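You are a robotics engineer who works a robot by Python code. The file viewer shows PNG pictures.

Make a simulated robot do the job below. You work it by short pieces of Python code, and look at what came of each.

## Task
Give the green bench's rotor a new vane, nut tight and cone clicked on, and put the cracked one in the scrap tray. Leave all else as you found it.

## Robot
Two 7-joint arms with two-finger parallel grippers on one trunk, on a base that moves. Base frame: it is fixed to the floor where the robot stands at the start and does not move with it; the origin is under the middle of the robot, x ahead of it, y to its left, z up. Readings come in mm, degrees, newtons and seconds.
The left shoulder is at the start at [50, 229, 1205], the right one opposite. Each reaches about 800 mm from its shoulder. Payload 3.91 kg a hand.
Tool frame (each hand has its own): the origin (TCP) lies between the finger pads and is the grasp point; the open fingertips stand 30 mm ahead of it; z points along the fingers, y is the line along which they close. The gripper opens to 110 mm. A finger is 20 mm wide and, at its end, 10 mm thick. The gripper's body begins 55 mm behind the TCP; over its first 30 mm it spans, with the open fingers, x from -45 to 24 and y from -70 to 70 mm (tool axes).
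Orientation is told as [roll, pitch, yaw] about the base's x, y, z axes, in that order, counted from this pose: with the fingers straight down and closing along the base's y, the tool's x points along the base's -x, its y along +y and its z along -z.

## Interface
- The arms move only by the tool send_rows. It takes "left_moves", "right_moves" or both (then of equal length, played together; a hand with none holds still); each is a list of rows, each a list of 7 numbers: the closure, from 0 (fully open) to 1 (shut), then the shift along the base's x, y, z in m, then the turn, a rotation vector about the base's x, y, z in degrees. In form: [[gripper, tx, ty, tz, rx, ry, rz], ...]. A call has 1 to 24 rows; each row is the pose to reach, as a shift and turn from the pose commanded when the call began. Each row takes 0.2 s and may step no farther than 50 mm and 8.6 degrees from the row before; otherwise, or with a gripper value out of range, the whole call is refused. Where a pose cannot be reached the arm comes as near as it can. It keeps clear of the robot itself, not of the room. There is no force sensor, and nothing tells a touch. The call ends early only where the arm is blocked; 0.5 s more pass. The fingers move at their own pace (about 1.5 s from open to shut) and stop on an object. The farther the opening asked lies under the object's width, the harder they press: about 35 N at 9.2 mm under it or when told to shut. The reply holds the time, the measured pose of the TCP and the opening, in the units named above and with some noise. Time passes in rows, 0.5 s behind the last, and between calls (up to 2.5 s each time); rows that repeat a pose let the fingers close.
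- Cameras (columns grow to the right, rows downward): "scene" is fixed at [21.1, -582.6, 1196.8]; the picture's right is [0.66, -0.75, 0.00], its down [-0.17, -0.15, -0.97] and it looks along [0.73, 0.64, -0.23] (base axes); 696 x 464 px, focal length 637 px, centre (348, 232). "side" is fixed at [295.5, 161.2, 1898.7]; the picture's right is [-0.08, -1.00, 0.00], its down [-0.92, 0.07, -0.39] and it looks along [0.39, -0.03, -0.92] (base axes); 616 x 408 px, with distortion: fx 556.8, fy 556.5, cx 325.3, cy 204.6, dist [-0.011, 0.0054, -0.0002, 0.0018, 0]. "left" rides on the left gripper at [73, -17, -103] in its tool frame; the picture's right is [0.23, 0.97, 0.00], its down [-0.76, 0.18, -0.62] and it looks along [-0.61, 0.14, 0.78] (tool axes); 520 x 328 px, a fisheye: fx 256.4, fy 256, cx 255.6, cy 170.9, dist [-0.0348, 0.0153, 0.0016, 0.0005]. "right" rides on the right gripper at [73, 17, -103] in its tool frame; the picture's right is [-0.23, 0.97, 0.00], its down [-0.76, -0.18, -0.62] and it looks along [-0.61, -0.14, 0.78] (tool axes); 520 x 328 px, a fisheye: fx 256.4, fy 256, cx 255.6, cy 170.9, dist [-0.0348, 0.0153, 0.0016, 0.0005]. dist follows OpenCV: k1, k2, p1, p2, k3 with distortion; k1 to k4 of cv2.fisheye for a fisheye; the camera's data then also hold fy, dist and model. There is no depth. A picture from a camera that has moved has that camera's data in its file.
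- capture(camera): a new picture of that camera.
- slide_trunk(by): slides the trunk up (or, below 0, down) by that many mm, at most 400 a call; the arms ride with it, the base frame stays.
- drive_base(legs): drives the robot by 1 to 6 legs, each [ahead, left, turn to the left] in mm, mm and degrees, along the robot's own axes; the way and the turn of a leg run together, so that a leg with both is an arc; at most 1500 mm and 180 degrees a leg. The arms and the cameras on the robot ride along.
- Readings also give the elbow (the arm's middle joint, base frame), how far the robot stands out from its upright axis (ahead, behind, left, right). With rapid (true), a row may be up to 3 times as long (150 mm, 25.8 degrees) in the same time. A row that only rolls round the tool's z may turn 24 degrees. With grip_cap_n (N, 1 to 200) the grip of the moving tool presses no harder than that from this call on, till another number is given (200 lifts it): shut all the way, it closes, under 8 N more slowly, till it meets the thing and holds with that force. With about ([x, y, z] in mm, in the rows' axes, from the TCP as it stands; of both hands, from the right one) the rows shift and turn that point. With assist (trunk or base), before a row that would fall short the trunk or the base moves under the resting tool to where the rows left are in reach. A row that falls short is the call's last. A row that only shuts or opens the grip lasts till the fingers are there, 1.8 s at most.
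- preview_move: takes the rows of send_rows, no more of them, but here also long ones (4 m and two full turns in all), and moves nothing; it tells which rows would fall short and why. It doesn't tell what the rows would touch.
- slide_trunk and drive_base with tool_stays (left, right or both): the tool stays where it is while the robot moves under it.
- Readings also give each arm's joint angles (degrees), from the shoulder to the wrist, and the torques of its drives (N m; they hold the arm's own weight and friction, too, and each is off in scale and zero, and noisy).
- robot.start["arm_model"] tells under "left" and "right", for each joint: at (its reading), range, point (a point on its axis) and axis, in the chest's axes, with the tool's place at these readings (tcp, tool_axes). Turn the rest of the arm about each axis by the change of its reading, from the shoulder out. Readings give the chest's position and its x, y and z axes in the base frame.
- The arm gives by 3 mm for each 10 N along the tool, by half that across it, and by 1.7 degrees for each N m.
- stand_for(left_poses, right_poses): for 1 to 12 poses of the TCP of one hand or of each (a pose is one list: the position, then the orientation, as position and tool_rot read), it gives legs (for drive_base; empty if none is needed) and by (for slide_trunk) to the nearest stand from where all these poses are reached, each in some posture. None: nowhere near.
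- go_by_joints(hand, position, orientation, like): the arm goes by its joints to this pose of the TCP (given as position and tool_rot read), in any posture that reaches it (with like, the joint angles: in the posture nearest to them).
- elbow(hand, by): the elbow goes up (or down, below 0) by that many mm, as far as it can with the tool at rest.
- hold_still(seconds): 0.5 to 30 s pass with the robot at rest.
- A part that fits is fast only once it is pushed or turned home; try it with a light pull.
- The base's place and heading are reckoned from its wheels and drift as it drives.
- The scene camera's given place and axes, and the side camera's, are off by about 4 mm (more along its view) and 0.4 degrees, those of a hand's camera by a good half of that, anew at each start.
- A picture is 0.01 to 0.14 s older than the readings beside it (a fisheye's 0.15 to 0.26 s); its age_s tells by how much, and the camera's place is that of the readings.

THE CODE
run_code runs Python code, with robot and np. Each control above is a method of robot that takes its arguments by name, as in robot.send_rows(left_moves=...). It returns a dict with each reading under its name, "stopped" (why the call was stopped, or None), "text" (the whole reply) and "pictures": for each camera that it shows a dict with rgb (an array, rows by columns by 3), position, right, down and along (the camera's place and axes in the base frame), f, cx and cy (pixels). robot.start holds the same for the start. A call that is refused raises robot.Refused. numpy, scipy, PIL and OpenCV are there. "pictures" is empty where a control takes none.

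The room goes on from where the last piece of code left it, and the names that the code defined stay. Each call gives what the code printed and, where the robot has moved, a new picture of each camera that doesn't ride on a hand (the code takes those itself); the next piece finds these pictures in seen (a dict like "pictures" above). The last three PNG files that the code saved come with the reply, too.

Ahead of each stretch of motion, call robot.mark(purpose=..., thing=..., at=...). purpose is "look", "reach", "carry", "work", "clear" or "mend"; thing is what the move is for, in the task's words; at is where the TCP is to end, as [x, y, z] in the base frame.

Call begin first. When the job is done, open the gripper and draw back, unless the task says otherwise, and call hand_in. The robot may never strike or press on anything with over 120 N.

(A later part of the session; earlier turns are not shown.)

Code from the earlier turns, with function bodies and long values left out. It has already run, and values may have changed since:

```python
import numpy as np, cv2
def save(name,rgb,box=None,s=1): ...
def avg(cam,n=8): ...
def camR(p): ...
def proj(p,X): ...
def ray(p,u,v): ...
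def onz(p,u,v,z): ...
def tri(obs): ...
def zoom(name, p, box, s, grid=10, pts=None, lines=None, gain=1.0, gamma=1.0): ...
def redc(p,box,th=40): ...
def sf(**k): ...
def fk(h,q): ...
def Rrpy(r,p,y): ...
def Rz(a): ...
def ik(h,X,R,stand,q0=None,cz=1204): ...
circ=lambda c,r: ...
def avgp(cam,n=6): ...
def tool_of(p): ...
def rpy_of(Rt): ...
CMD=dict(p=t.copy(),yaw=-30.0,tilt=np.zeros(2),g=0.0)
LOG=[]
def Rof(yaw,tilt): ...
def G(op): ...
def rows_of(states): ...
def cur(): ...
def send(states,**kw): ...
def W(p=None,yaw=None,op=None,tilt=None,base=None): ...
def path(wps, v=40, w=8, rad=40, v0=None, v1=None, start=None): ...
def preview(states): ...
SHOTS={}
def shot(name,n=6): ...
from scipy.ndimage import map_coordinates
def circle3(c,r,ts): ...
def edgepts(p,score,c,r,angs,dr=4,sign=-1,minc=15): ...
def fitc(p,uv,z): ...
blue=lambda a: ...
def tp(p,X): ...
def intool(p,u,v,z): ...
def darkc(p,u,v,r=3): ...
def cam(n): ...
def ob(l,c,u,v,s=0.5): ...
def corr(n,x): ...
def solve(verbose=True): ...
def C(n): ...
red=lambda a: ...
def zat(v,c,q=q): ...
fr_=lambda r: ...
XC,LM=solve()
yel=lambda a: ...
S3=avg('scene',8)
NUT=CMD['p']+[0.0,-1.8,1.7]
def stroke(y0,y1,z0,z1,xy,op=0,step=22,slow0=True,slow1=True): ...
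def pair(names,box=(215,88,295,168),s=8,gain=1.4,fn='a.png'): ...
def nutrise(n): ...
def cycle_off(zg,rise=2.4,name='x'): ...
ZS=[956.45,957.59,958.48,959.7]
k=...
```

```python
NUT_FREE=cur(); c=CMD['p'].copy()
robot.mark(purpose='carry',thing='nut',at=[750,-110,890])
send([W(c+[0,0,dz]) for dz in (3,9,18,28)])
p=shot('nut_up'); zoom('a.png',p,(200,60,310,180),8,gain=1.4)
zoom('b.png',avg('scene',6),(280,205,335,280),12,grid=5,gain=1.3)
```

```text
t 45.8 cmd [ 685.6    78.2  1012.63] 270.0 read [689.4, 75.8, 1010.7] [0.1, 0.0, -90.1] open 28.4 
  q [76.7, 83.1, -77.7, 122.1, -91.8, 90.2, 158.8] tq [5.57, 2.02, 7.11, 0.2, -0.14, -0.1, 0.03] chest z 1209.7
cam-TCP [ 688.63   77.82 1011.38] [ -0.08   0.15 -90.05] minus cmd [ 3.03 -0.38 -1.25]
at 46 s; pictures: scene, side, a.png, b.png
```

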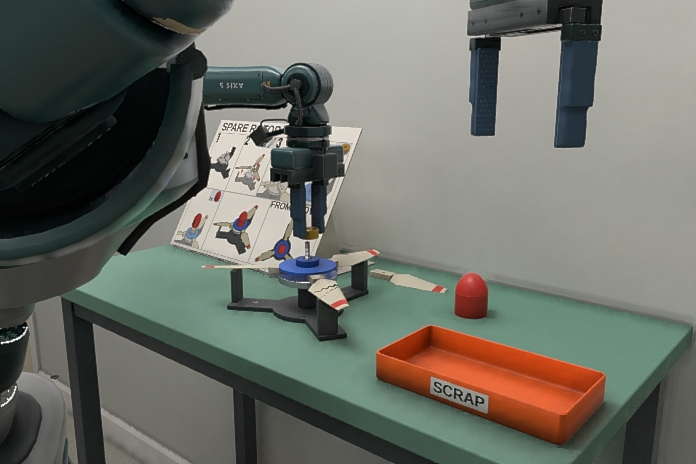

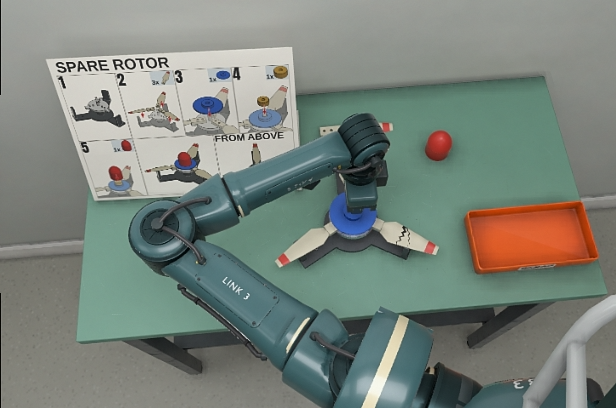

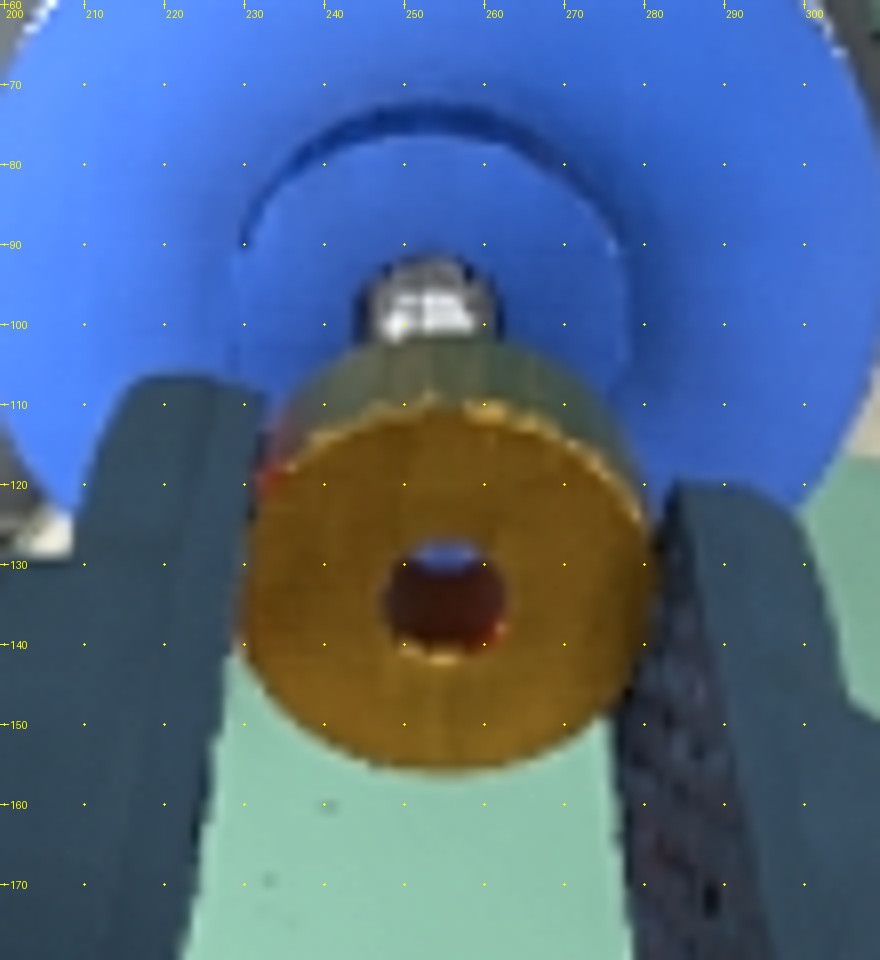

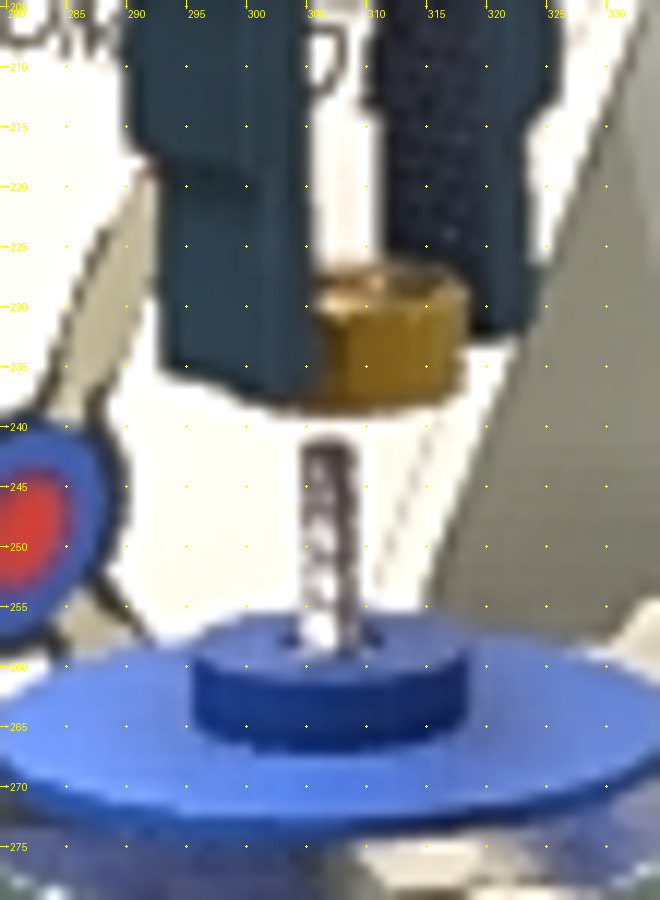

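```python
NUT_P=np.array([750,-110,890.5])
st=path([W([750,-110,1000],215),W(NUT_P,205)],v=42,rad=70,v1=3)
print(len(st)); preview(st)
o=send(st)
p=shot('nut_down'); 
S=avg('scene',6); zoom('a.png',S,(385,265,465,345),10,grid=5,gain=1.3)
save('l.png',p['rgb'],None,2)
```

```text
12
every row is in reach
t 48.6 cmd [ 750.  -110.   890.5] 205.0 read [752.2, -110.8, 894.9] [0.0, -0.1, -154.8] open 28.4 
  q [70.4, 42.8, -84.4, 87.0, -103.9, 81.7, 99.8] tq [10.03, 0.18, 5.8, 0.53, -0.02, -0.16, 0.04] chest z 1211.3
cam-TCP [ 752.35 -110.67  894.49] [   0.04    0.02 -154.89] minus cmd [ 2.35 -0.67  3.99]
at 49 s; pictures: scene, side, a.png, l.png
```

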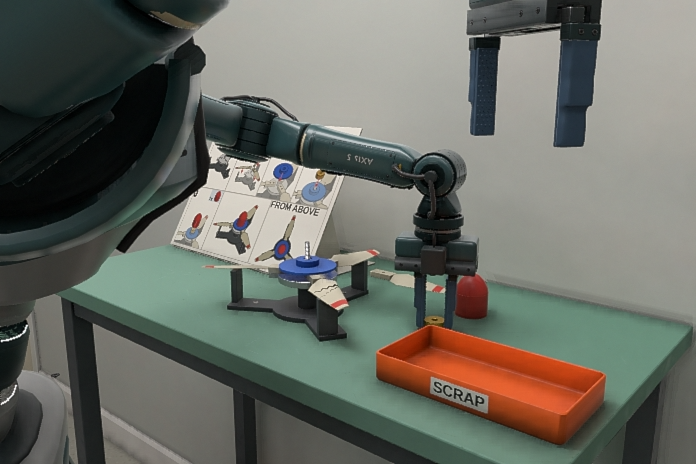

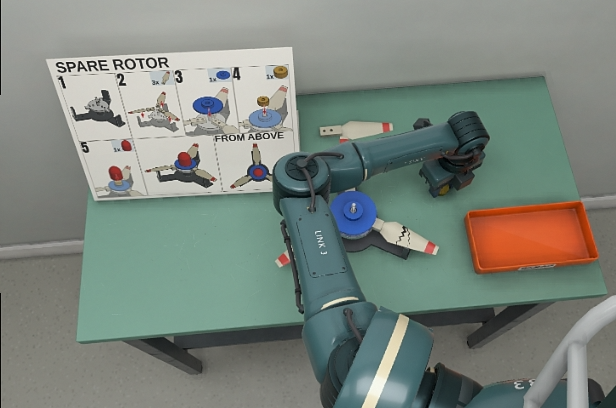

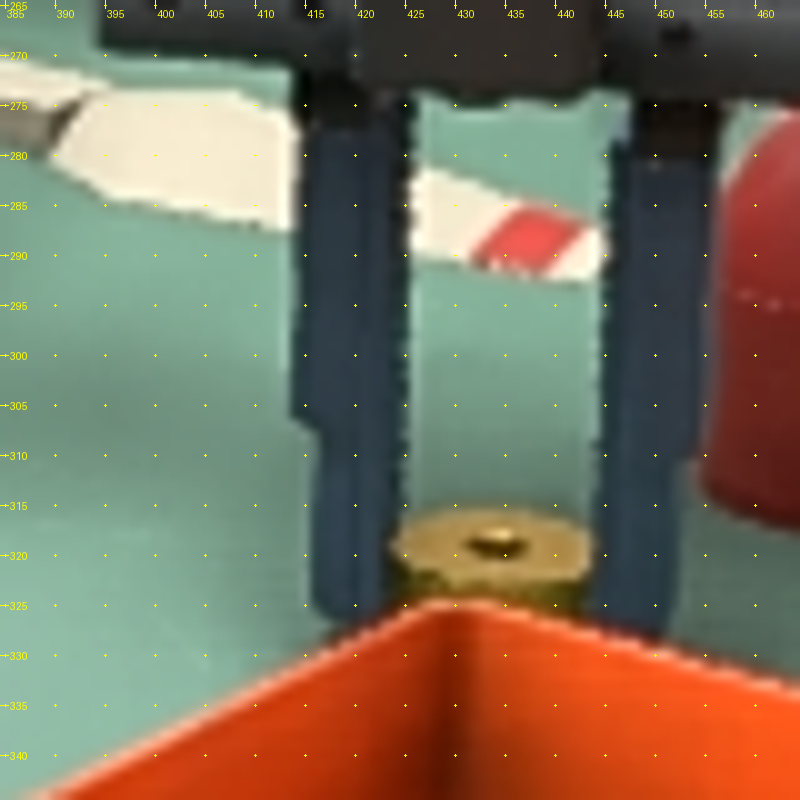

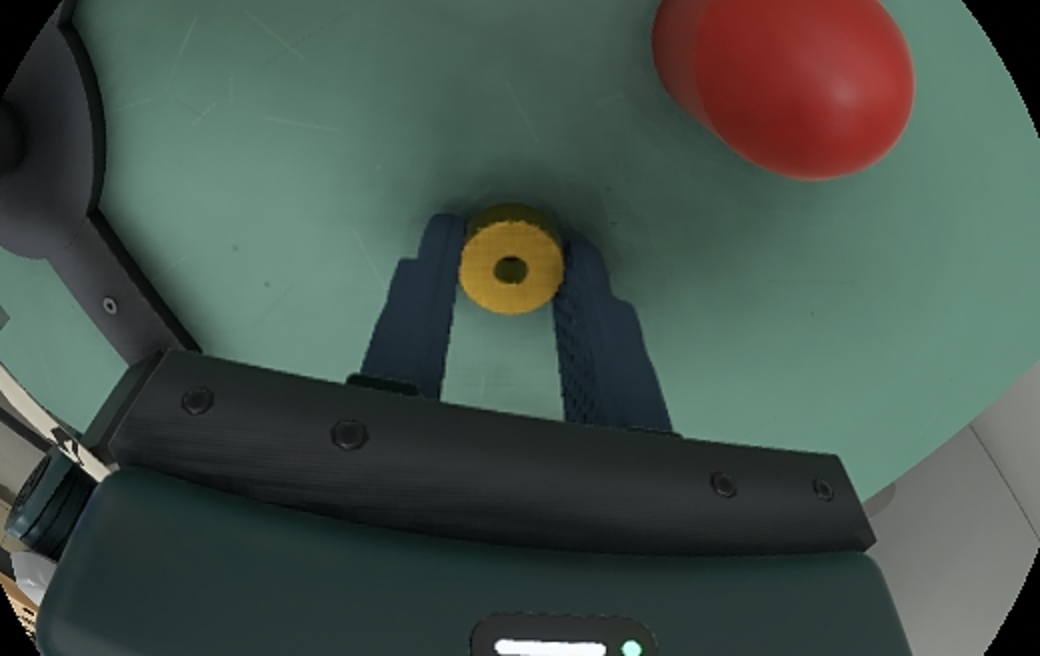

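```python
qs=C('sc')
print('nut top',zat(319,[752.3,-110.7],qs), proj(qs,[752.3,-110.7,872]))
print('nut top at rotor (963.2 by hand cam)', zat(245.6,[687,79.6],qs), 'nut_up top',zat(228.2,[688.6,78.5],qs))
zoom('a.png',S3,(410,220,540,330),7)
# FK from joints
def fkb(q,cz):
    x,r,_=fk('left',q); return Rz(-30.05)@x+[202,-59.5,cz]
for c,pos,rot,op,q,tq in LOG: print(c[:4],np.array(pos)-c[:3],fkb(q,1204)-c[:3],tq)
```

```text
nut top 873.2168139056444 [[434.72 319.8 ]]
nut top at rotor (963.2 by hand cam) 961.91716528888 nut_up top 988.7430488445962
[ 689.    79.5 1050.     0. ] [ 0.9  0.7 -0.8] [0.47 0.75 0.26] [5.19, -1.81, 6.79, -0.75, -0.05, 0.11, 0.09]
[686.9  79.5 967.    0. ] [ 1.5 -0.1 -1.2] [ 0.92 -0.18 -4.41] [5.31, 0.41, 6.91, 0.5, -0.07, 0.09, 0.04]
[ 686.9   79.5 1027.     0. ] [ 1.5 -0.9 -2.4] [ 1.29 -0.25 -4.95] [5.63, -1.06, 7.16, -0.33, -0.12, 0.0, 0.1]
[ 840.  -115.   899.5    0. ] [ 3.3 -2.4 -0.2] [ 3.04 -2.26 -3.99] [11.47, 0.49, 5.26, 0.51, -0.09, 0.05, 0.1]
[ 840.  -115.   897.5    0. ] [ 2.2 -1.1 -1. ] [ 1.85 -0.88 -6.14] [14.38, 0.46, 6.5, 0.03, -0.11, -0.1, 0.12]
[686.   79.8 977.  -50. ] [ 2.2  1.3 -4. ] [ 1.47  1.44 -2.67] [5.6, 0.64, 6.94, 0.21, -0.09, 0.04, 0.06]
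[686.   78.  978.7 -50. ] [ 1.4 -0.1 -3.2] [ 0.9   1.07 -2.87] [5.08, -1.34, 7.15, 1.07, 0.53, -0.2, 0.1]
[686.   78.  980.7 270. ] [ 1.7  0.5 -3. ] [ 0.62  0.32 -5.38] [7.34, -0.45, 9.76, -0.1, -0.33, -0.6, 0.08]
[685.6  78.2 979.6 -50. ] [ 1.7 -0.1 -0.4] [ 2.27 -0.16 -3.53] [5.31, 0.01, 6.36, 1.06, 0.79, -0.44, 0.01]
[685.6  78.2 982.  270. ] [ 2.9  0.  -3.2] [ 0.67 -0.53 -4.31] [6.38, 0.84, 8.69, 1.31, 0.44, -0.27, 0.05]
[685.6  78.2 980.4 -50. ] [ 2.5  0.2 -1.8] [ 1.51  0.87 -5.27] [5.42, 0.54, 6.9, 0.87, 0.59, -0.27, 0.0]
[685.6  78.2 983.  270. ] [ 2.2 -0.3 -2.6] [ 1.15 -0.05 -6.75] [7.39, 0.31, 9.29, 1.09, -0.1, -0.63, 0.15]
[685.6   78.2  981.83 -50.  ] [ 1.6   0.4  -1.73] [ 1.51  0.73 -3.68] [4.95, 0.06, 6.44, 0.96, 0.53, -0.17, 0.07]
[685.6   78.2  984.63 270.  ] [ 1.9  -1.   -1.53] [ 1.58 -0.24 -6.59] [5.8, 0.14, 8.09, 0.51, 0.12, -0.73, 0.12]
[ 685.6    78.2  1012.63  270.  ] [ 3.8  -2.4  -1.93] [ 2.36 -0.43 -7.81] [5.57, 2.02, 7.11, 0.2, -0.14, -0.1, 0.03]
[ 750.  -110.   890.5  205. ] [ 2.2 -0.8  4.4] [ 2.27 -0.13 -4.58] [10.03, 0.18, 5.8, 0.53, -0.02, -0.16, 0.04]
at 49 s; pictures: a.png
```

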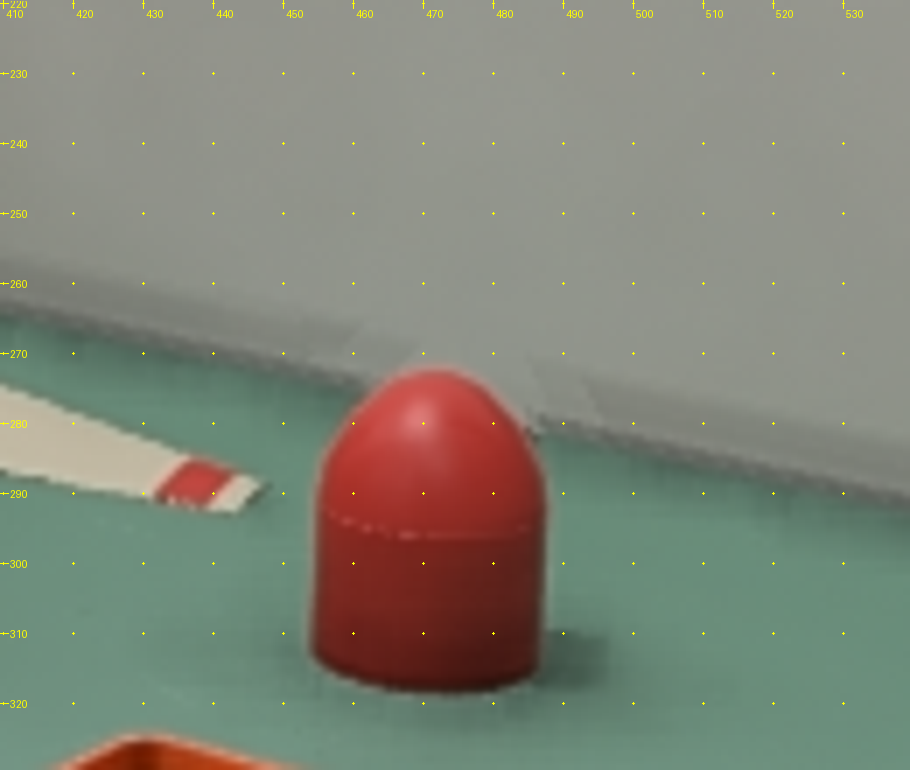

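```python
robot.mark(purpose='clear',thing='nut',at=[752,-110,960])
c=CMD['p']+[0,0,2]; NUT_P=c.copy()
send([W(c,op=48)])
p=shot('nut_rel')
S=avg('scene',6); zoom('b.png',S,(385,265,465,345),10,grid=5,gain=1.3)
robot.mark(purpose='reach',thing='blue plate',at=[687,79.6,965])
PL=np.array([685.0,79.0,967.0])
st=path([W([750,-110,1015],195,48),W([PL[0],PL[1],1025],145,54),W(PL,140,54)],v=42,rad=45,v1=4)
print(len(st)); send(st)
p=shot('plate0'); save('l.png',p['rgb'],None,2.5)
zoom('a.png',avg('scene',6),(270,225,345,290),12,grid=5,gain=1.3)
```

```text
t 49.3 cmd [ 750.  -110.   892.5] 205.0 read [751.0, -110.5, 891.1] [-0.1, 0.0, -155.1] open 48.6 
  q [70.2, 43.0, -84.5, 87.4, -104.1, 81.4, 99.8] tq [12.46, 0.98, 7.57, 1.06, -0.13, -0.01, 0.06] chest z 1211.3
cam-TCP [ 751.15 -108.52  892.1 ] [  -0.09    0.06 -155.1 ] minus cmd [ 1.15  1.48 -0.4 ]
13
t 52.5 cmd [685.  79. 967.] 140.0 read [687.3, 80.6, 964.9] [0.1, -0.2, 139.8] open 53.9 
  q [72.9, 83.0, -82.6, 121.5, -96.7, 83.0, 28.7] tq [5.13, 2.04, 7.06, 0.53, -0.22, -0.12, 0.16] chest z 1207.5
cam-TCP [687.5   79.65 964.78] [  0.08  -0.12 139.73] minus cmd [ 2.5   0.65 -2.22]
at 53 s; pictures: scene, side, b.png, l.png, a.png
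```

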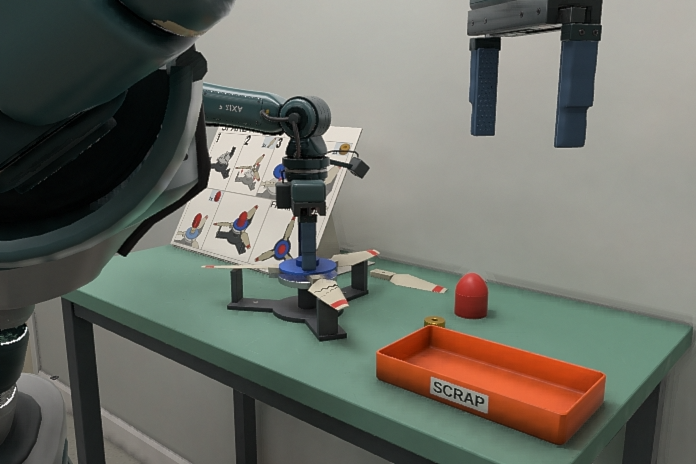

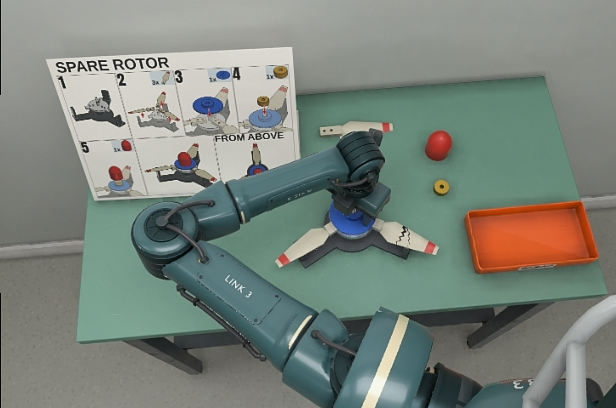

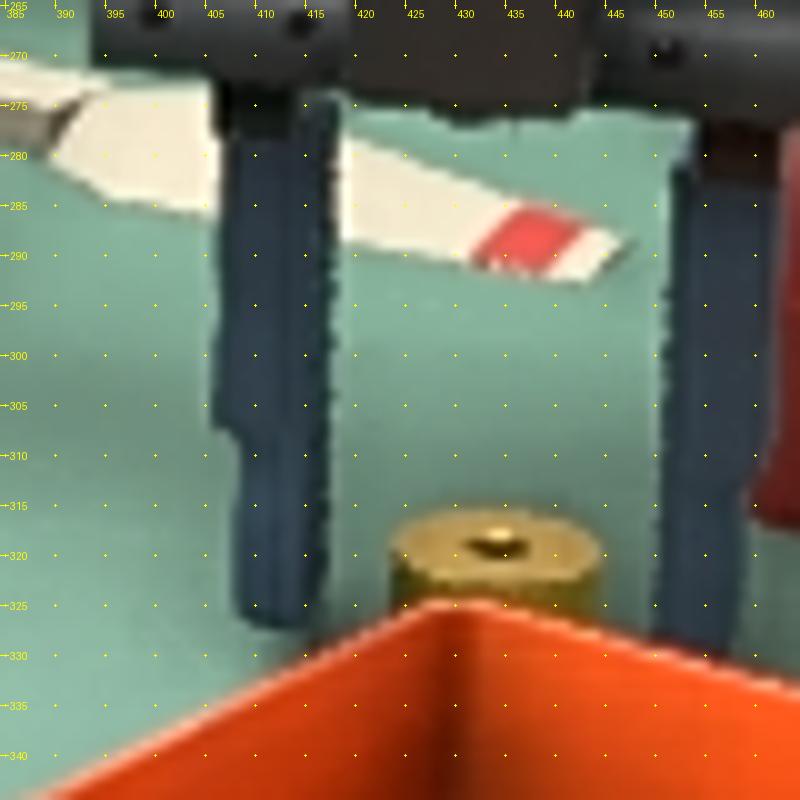

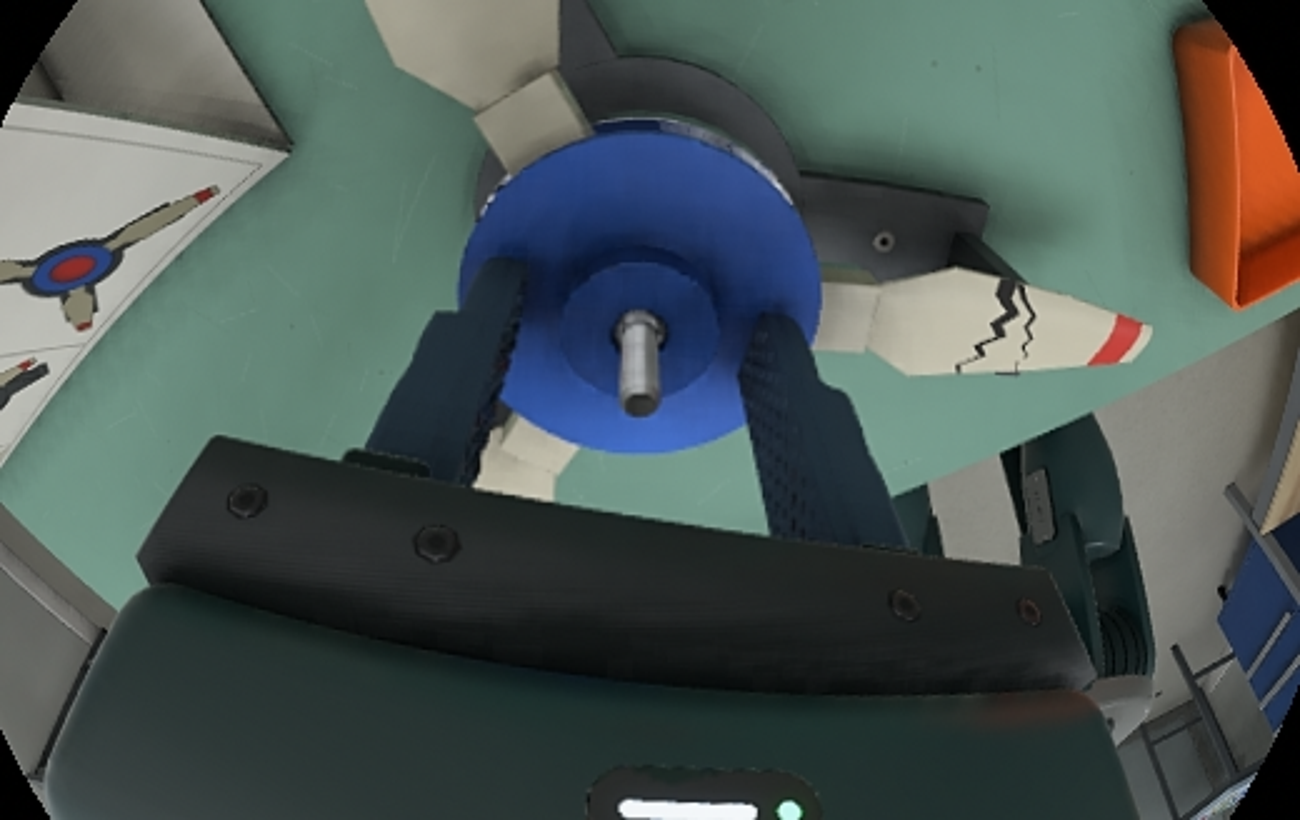

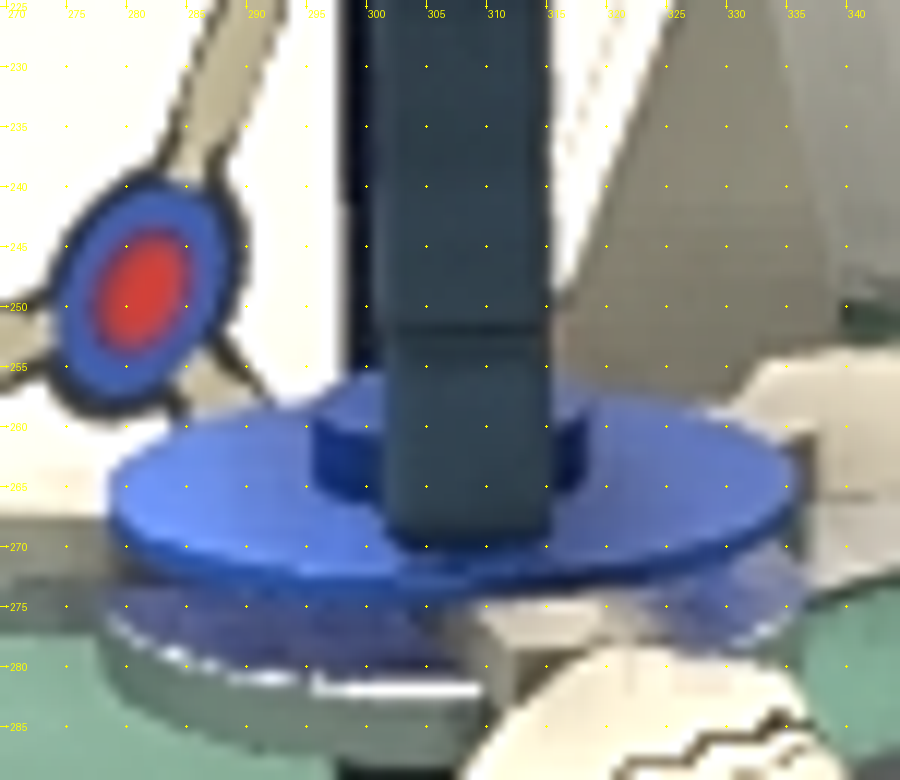

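```python
robot.mark(purpose='carry',thing='blue plate',at=[790,-10,896])
PL=CMD['p']+[-0.3,0,0.4]
send([W(PL,op=44),W(PL,op=0)])
p=shot('plate_g')
send([W(PL+[0,0,dz]) for dz in (2,7,16,29,42,52)])
p=shot('plate_up'); save('l.png',p['rgb'],None,2.5)
zoom('a.png',avg('scene',8),(255,200,365,300),10,grid=5,gain=1.2)
```

```text
t 53.7 cmd [684.7  79.  967.4] 140.0 read [687.0, 79.3, 966.5] [-0.1, -0.1, 139.9] open 34.3 
  q [72.9, 82.9, -82.5, 121.7, -96.9, 83.3, 29.2] tq [5.37, 1.74, 6.56, 1.15, 0.36, -0.22, 0.09] chest z 1207.5
cam-TCP [686.54  79.84 965.52] [ -0.14   0.03 139.93] minus cmd [ 1.84  0.84 -1.88]
t 55.5 cmd [ 684.7   79.  1019.4] 140.0 read [687.1, 77.7, 1018.8] [0.0, -0.2, 140.0] open 34.3 
  q [77.8, 83.4, -76.9, 122.6, -90.6, 91.7, 29.0] tq [5.36, 0.91, 7.04, -0.46, -0.23, -0.04, 0.11] chest z 1207.5
cam-TCP [ 686.81   77.57 1020.28] [ -0.06  -0.08 139.91] minus cmd [ 2.11 -1.43  0.88]
at 56 s; pictures: scene, side, l.png, a.png
```

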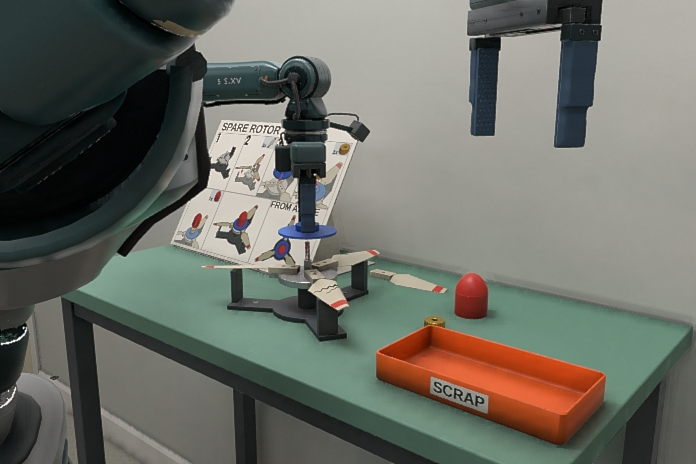

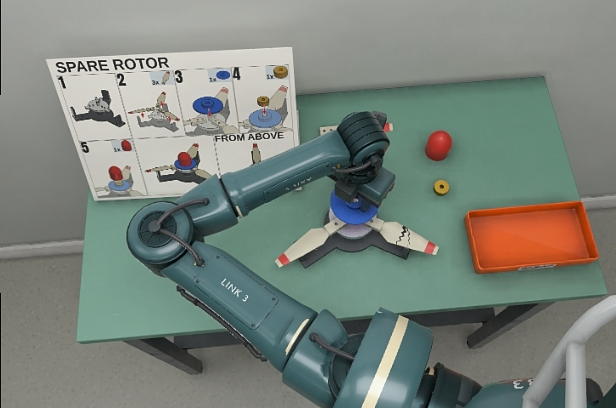

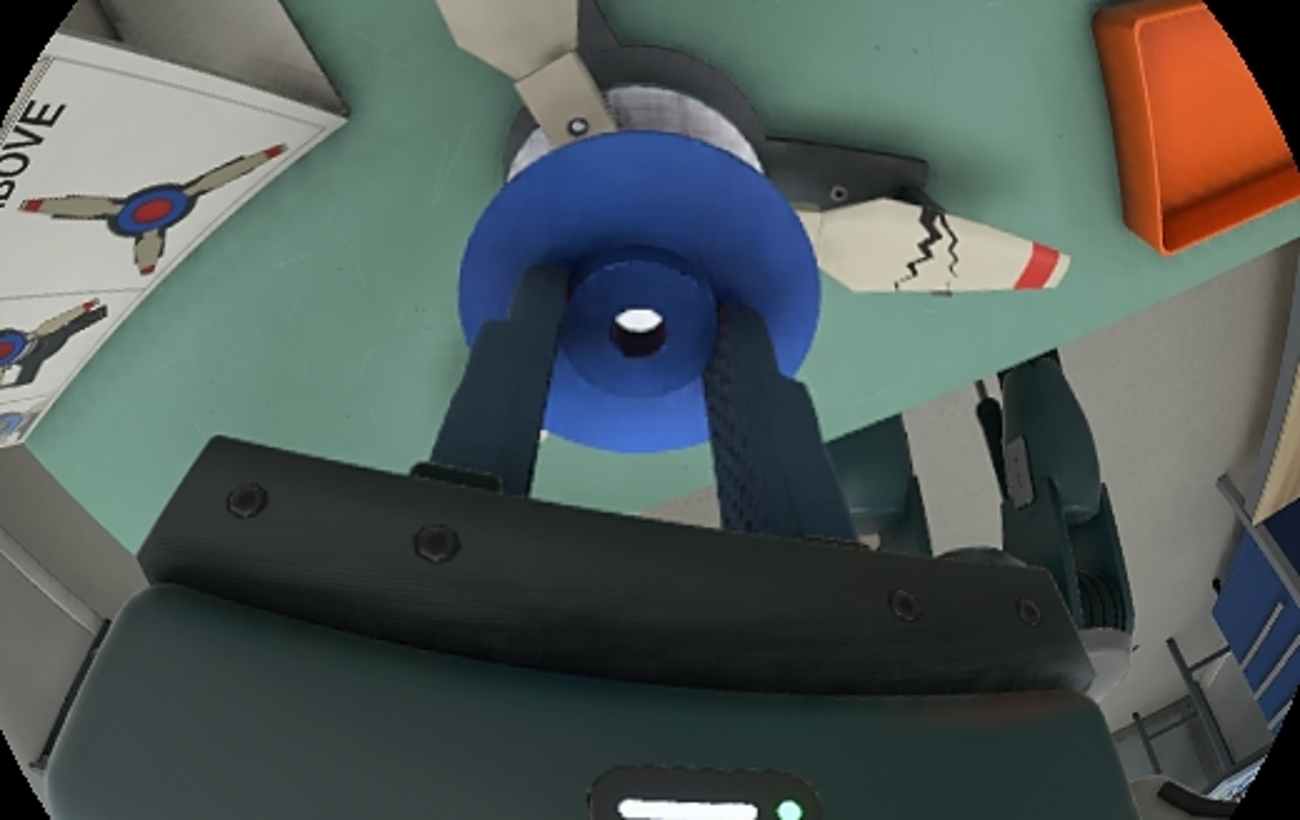

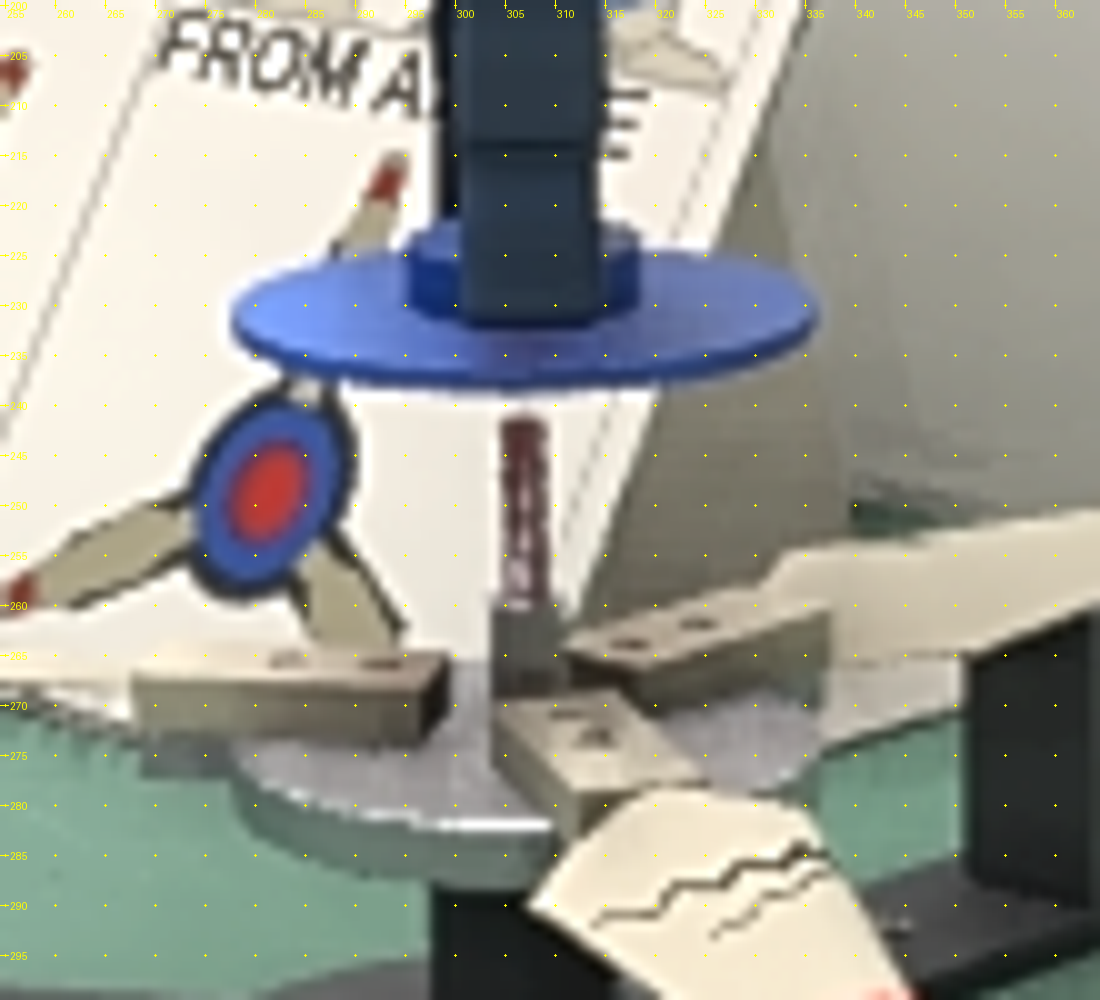

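```python
PLATE_UP=cur()
PLATE_P=np.array([790,-10,896.5])
st=path([W([790,-10,1019],105),W(PLATE_P,90)],v=38,rad=48,v1=3)
print(len(st)); o=send(st)
p=shot('plate_down'); save('l.png',p['rgb'],None,2)
zoom('a.png',avg('scene',8),(340,240,450,330),9,grid=5,gain=1.2)
```

```text
10
t 58.0 cmd [790.  -10.  896.5] 90.0 read [792.2, -10.0, 895.0] [0.0, -0.1, 90.0] open 34.3 
  q [70.3, 56.7, -85.0, 88.2, -100.5, 78.3, -27.7] tq [9.45, 2.27, 6.6, 0.95, -0.17, -0.24, 0.09] chest z 1211.9
cam-TCP [791.59 -10.1  895.48] [ 0.05  0.03 89.98] minus cmd [ 1.59 -0.1  -1.02]
at 58 s; pictures: scene, side, l.png, a.png
```

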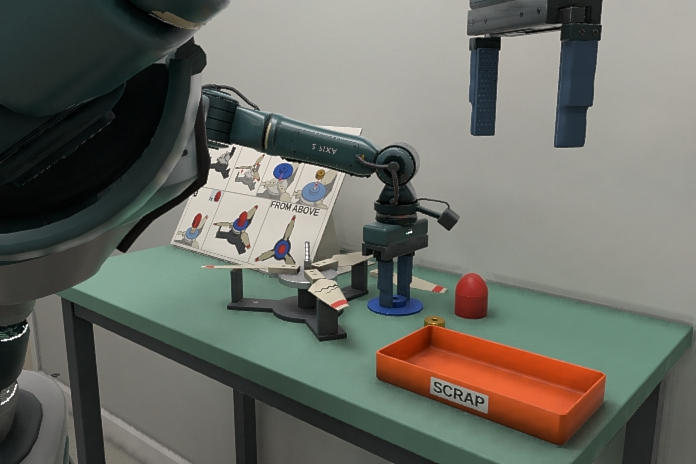

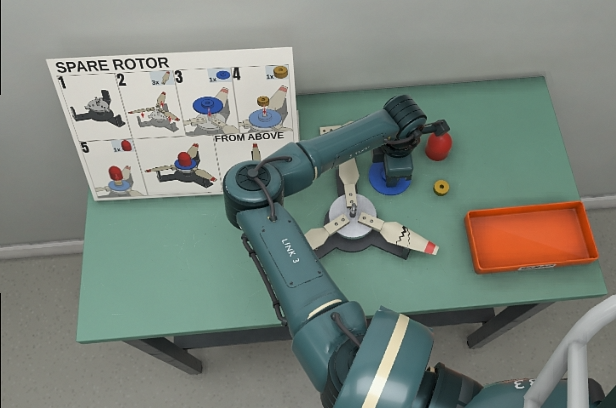

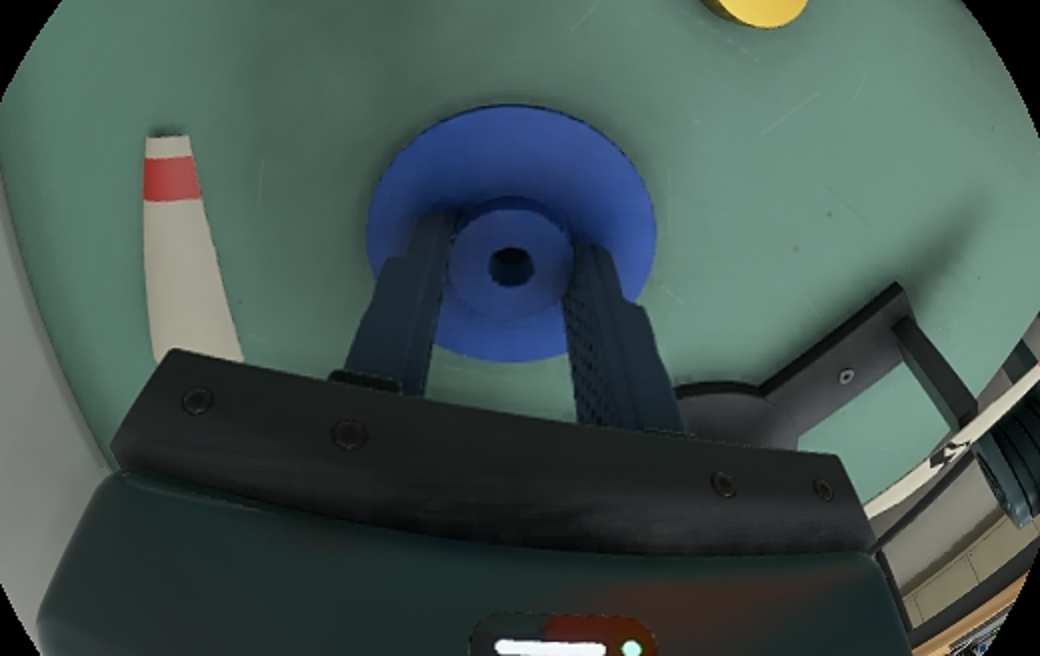

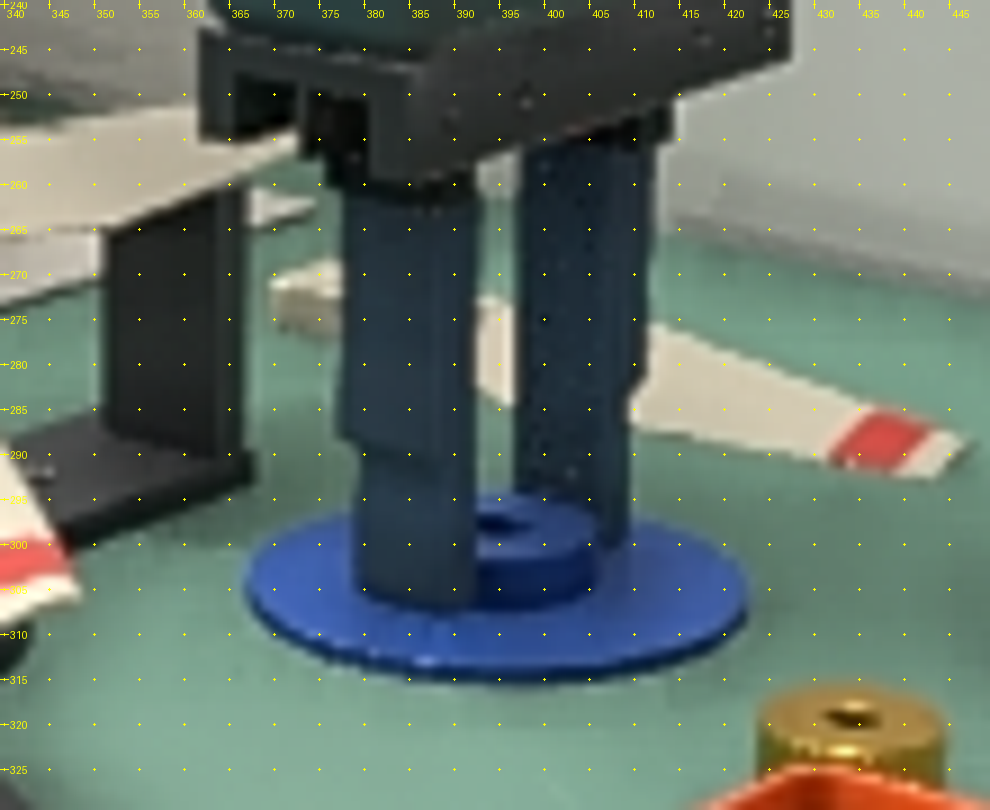

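```python
robot.mark(purpose='clear',thing='blue plate',at=[790,-10,960])
PLATE_P=CMD['p']+[0,0,-0.3]
send([W(PLATE_P,op=52)])
p=shot('plate_rel'); zoom('b.png',avg('scene',8),(340,240,450,330),9,grid=5,gain=1.2)
AX=LM['plate'][:2].copy(); a=np.radians(-120.2); ER=np.array([np.cos(a),np.sin(a)]); OFF=np.array([2.0,0.2,-1.6])
VG=np.r_[AX+49*ER,951.5]-OFF; print(VG)
robot.mark(purpose='reach',thing='cracked vane',at=list(VG+OFF))
st=path([W([790,-10,1003],85,50),W([VG[0],VG[1],1008],60,42),W([VG[0],VG[1],982],59.8,42)],v=40,rad=40,v1=5)
print(len(st)); send(st)
p=shot('vane_hover',10); save('l.png',p['rgb'],None,2.5)
zoom('a.png',p,(180,70,330,215),7,gain=1.1)
```

```text
t 58.5 cmd [790.  -10.  896.2] 90.0 read [790.4, -10.3, 894.6] [0.1, -0.1, 90.0] open 51.6 
  q [70.2, 56.6, -85.1, 88.2, -100.6, 78.2, -27.7] tq [10.31, 1.63, 7.32, 0.41, -0.17, -0.09, 0.1] chest z 1211.8
cam-TCP [790.42  -9.18 893.16] [ 0.09 -0.03 89.91] minus cmd [ 0.42  0.82 -3.04]
[660.28  37.09 953.1 ]
9
t 60.9 cmd [660.28  37.09 982.  ] 59.8 read [664.3, 39.2, 981.4] [0.2, 0.1, 59.6] open 42.2 
  q [73.7, 76.8, -80.4, 125.4, -96.5, 87.0, -41.8] tq [6.42, 1.04, 6.98, 0.14, -0.04, -0.05, 0.1] chest z 1211.8
cam-TCP [663.28  37.78 980.9 ] [ 0.16  0.2  59.64] minus cmd [ 3.01  0.68 -1.1 ]
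at 61 s; pictures: scene, side, b.png, l.png, a.png
```

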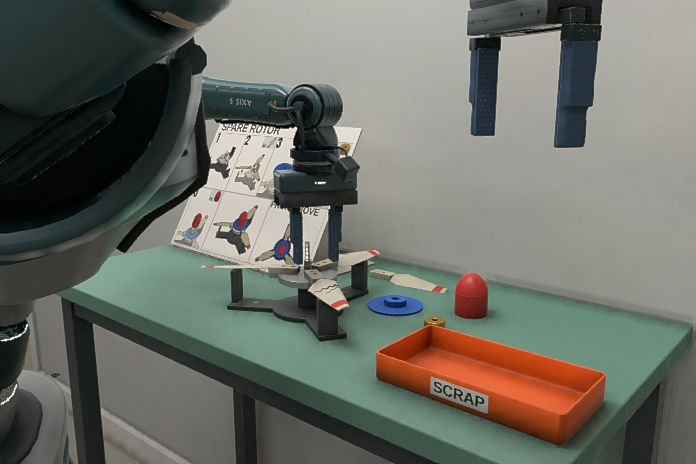

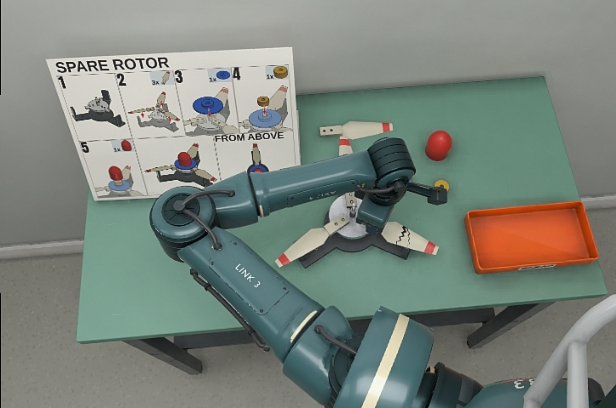

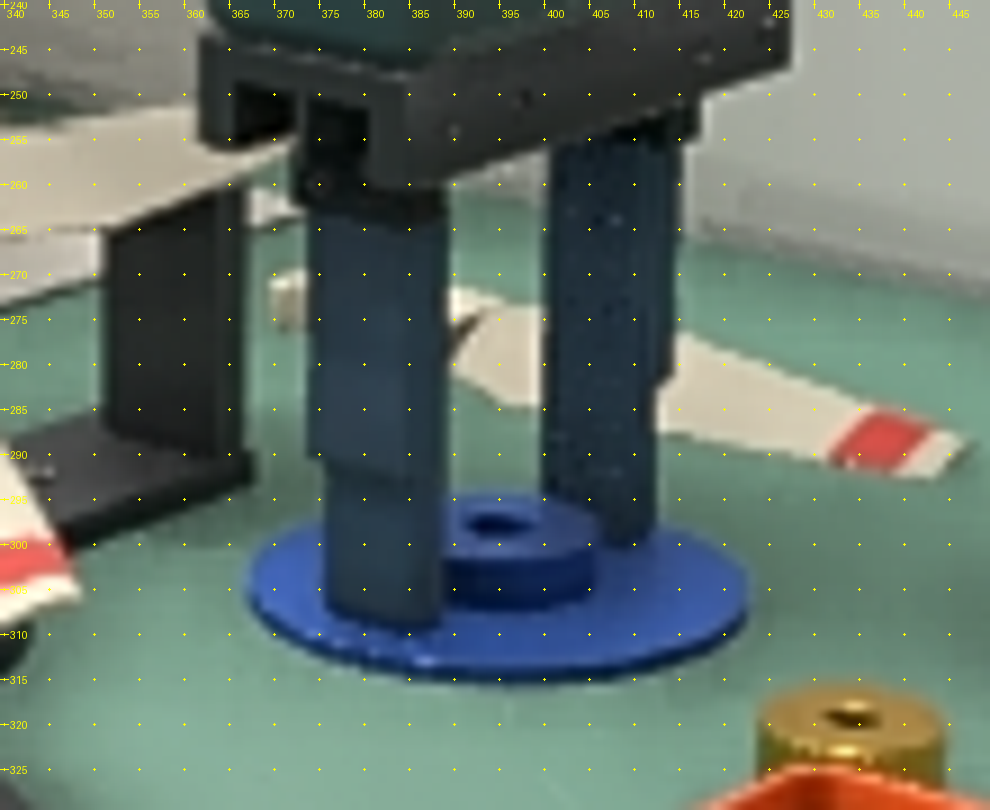

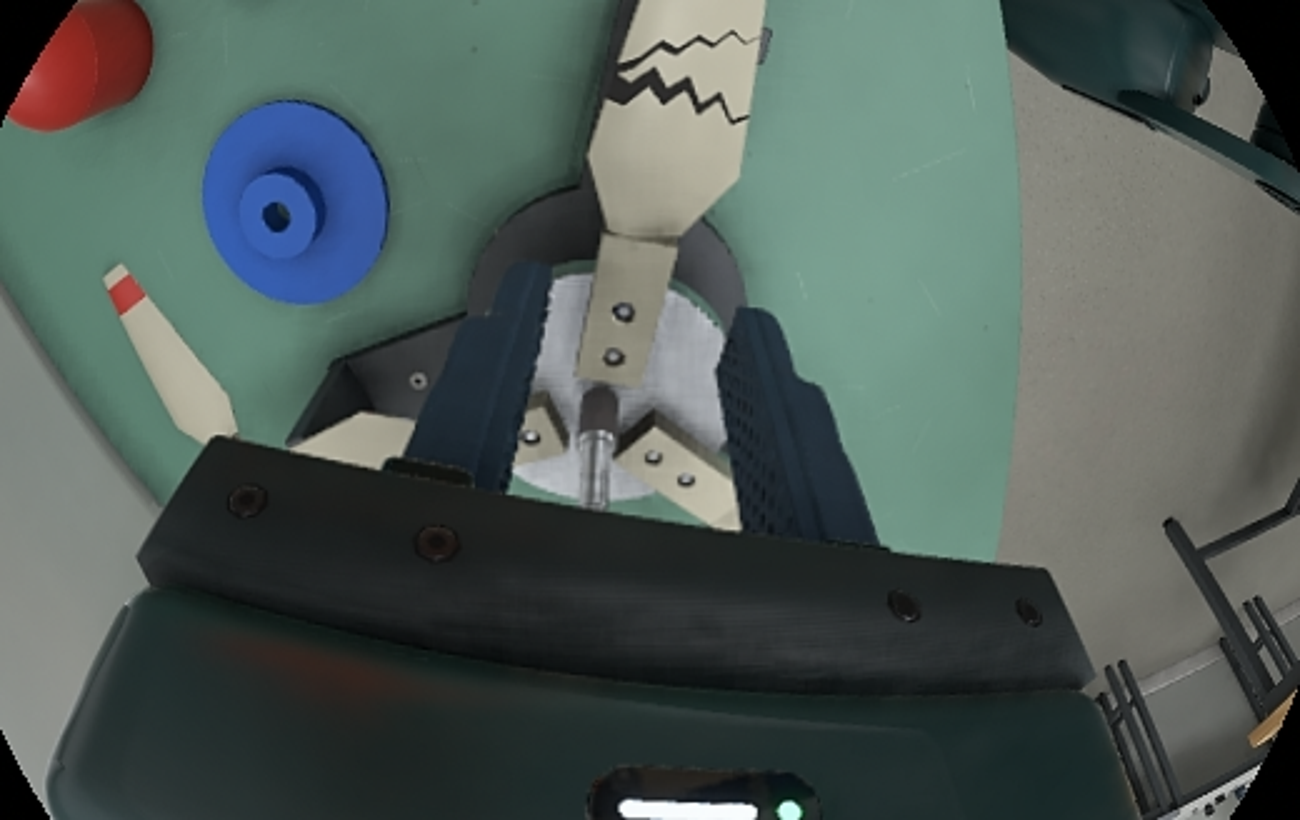

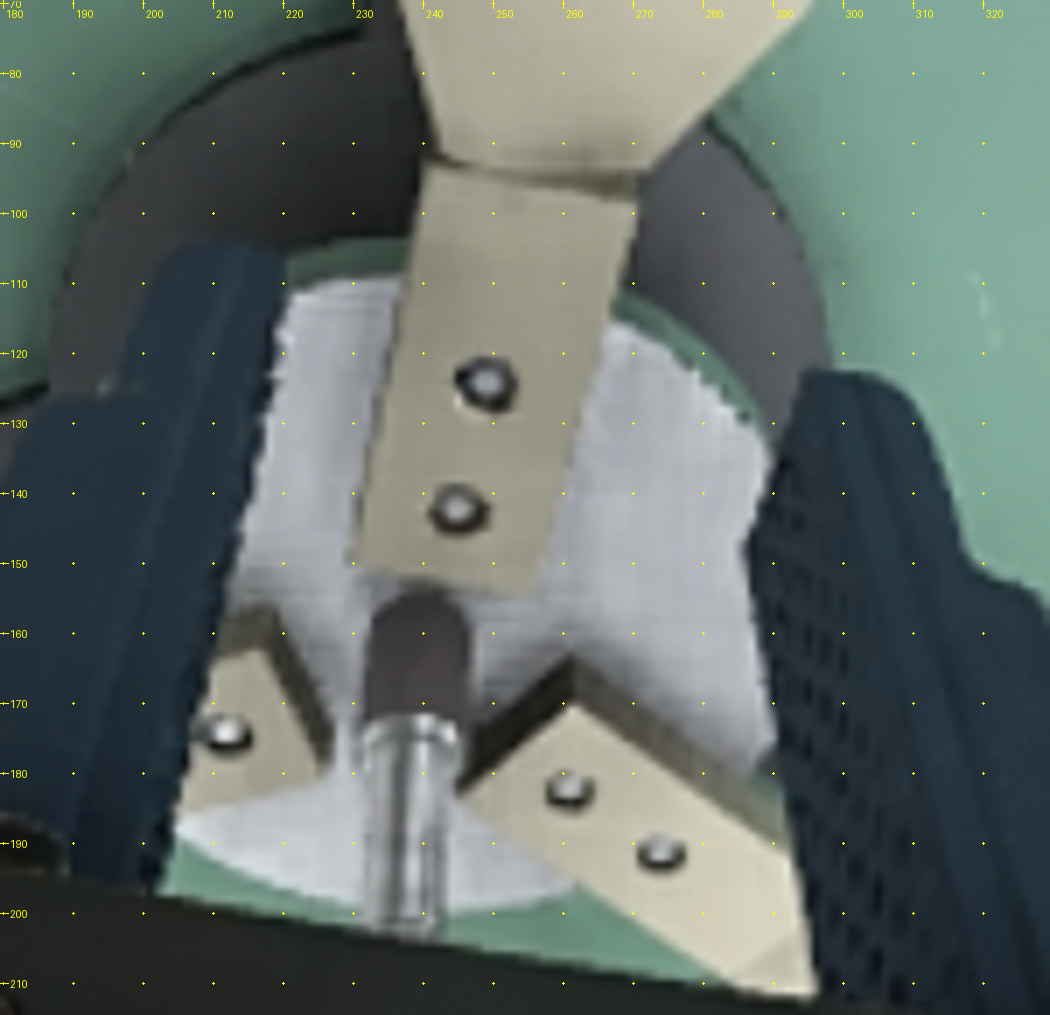

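```python
warm=lambda a:a[...,0]*1.0
def holefit(q,u,v,z,r=3.0,show=None):
    c=onz(q,u,v,z); g=q['rgb'].astype(float).mean(2)
    for it in range(3):
        P_=[]
        for a in np.radians(np.arange(0,360,12)):
            rs=np.linspace(r+2.0,r-1.4,52); uv=proj(q,[[c[0]+k*np.cos(a),c[1]+k*np.sin(a),z] for k in rs])
            s=map_coordinates(g,[uv[:,1],uv[:,0]],order=3,mode='nearest'); bg=np.median(s[:10]); mn=s.min()
            if bg-mn<0.25*bg: continue
            th=bg-0.22*bg; k=np.argmax(s<th)
            if k==0: continue
            f=(s[k-1]-th)/(s[k-1]-s[k]); P_.append(uv[k-1]+f*(uv[k]-uv[k-1]))
        (x,y,rr),e=fitc(q,np.array(P_),z); c=np.array([x,y,z])
    return c,rr,e,proj(q,c)[0]
def totool(n,X):
    t,Rt=tool_of(SHOTS[n]); return (np.array(X)-t)@Rt
n='vane_hover'; q=C(n); H={}
for k,(u,v) in dict(c2=(249,124.5),c1=(245,142.3),f1=(212,174.3),l1=(261,182.5),l2=(274,191.5)).items():
    c,rr,e,uv=holefit(q,u,v,929.3); H[k]=c; d=c[:2]-AX
    print(k,c,round(rr,2),round(e,2),uv,'r',np.hypot(*d).round(2),'ang',np.degrees(np.arctan2(d[1],d[0])).round(1),'tool',totool(n,c))
cen=(H['c1']+H['f1']+H['l1'])/3; print('centre',cen,[np.linalg.norm(H[k]-cen) for k in H])
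for u,v in [(240.3,93),(270.7,98.3),(229.5,150.5),(256,155)]: print(totool(n,onz(q,u,v,929.3)))
```

```text
c2 [669.43  44.82 929.3 ] 3.16 0.25 [249.18 124.49] r 38.97 ang -116.7 tool [-9.36 -1.89 51.56]
c1 [676.75  57.88 929.3 ] 3.25 0.16 [245.17 142.68] r 24.03 ang -115.0 tool [-24.32  -1.61  51.51]
f1 [711.33  77.9  929.3 ] 3.32 0.13 [211.87 174.84] r 24.47 ang -4.1 tool [-59.08 -21.32  51.34]
l1 [677.05  97.44 929.3 ] 3.17 0.16 [260.97 182.87] r 20.35 ang 119.0 tool [-58.61  18.13  51.45]
l2 [669.65 110.23 929.3 ] 3.16 0.11 [274.04 191.92] r 35.12 ang 119.5 tool [-65.91  30.98  51.46]
centre [688.38  77.74 929.3 ] [np.float64(37.97760483882871), np.float64(23.012681530170184), np.float64(22.955469440748015), np.float64(22.724408320021904), np.float64(37.49981316187061)]
[ 11.99 -12.24  51.61]
[12.66  7.51 51.66]
[-33.35 -11.38  51.45]
[-33.05   8.25  51.51]
at 61 s; pictures: none, as the robot has not moved
```

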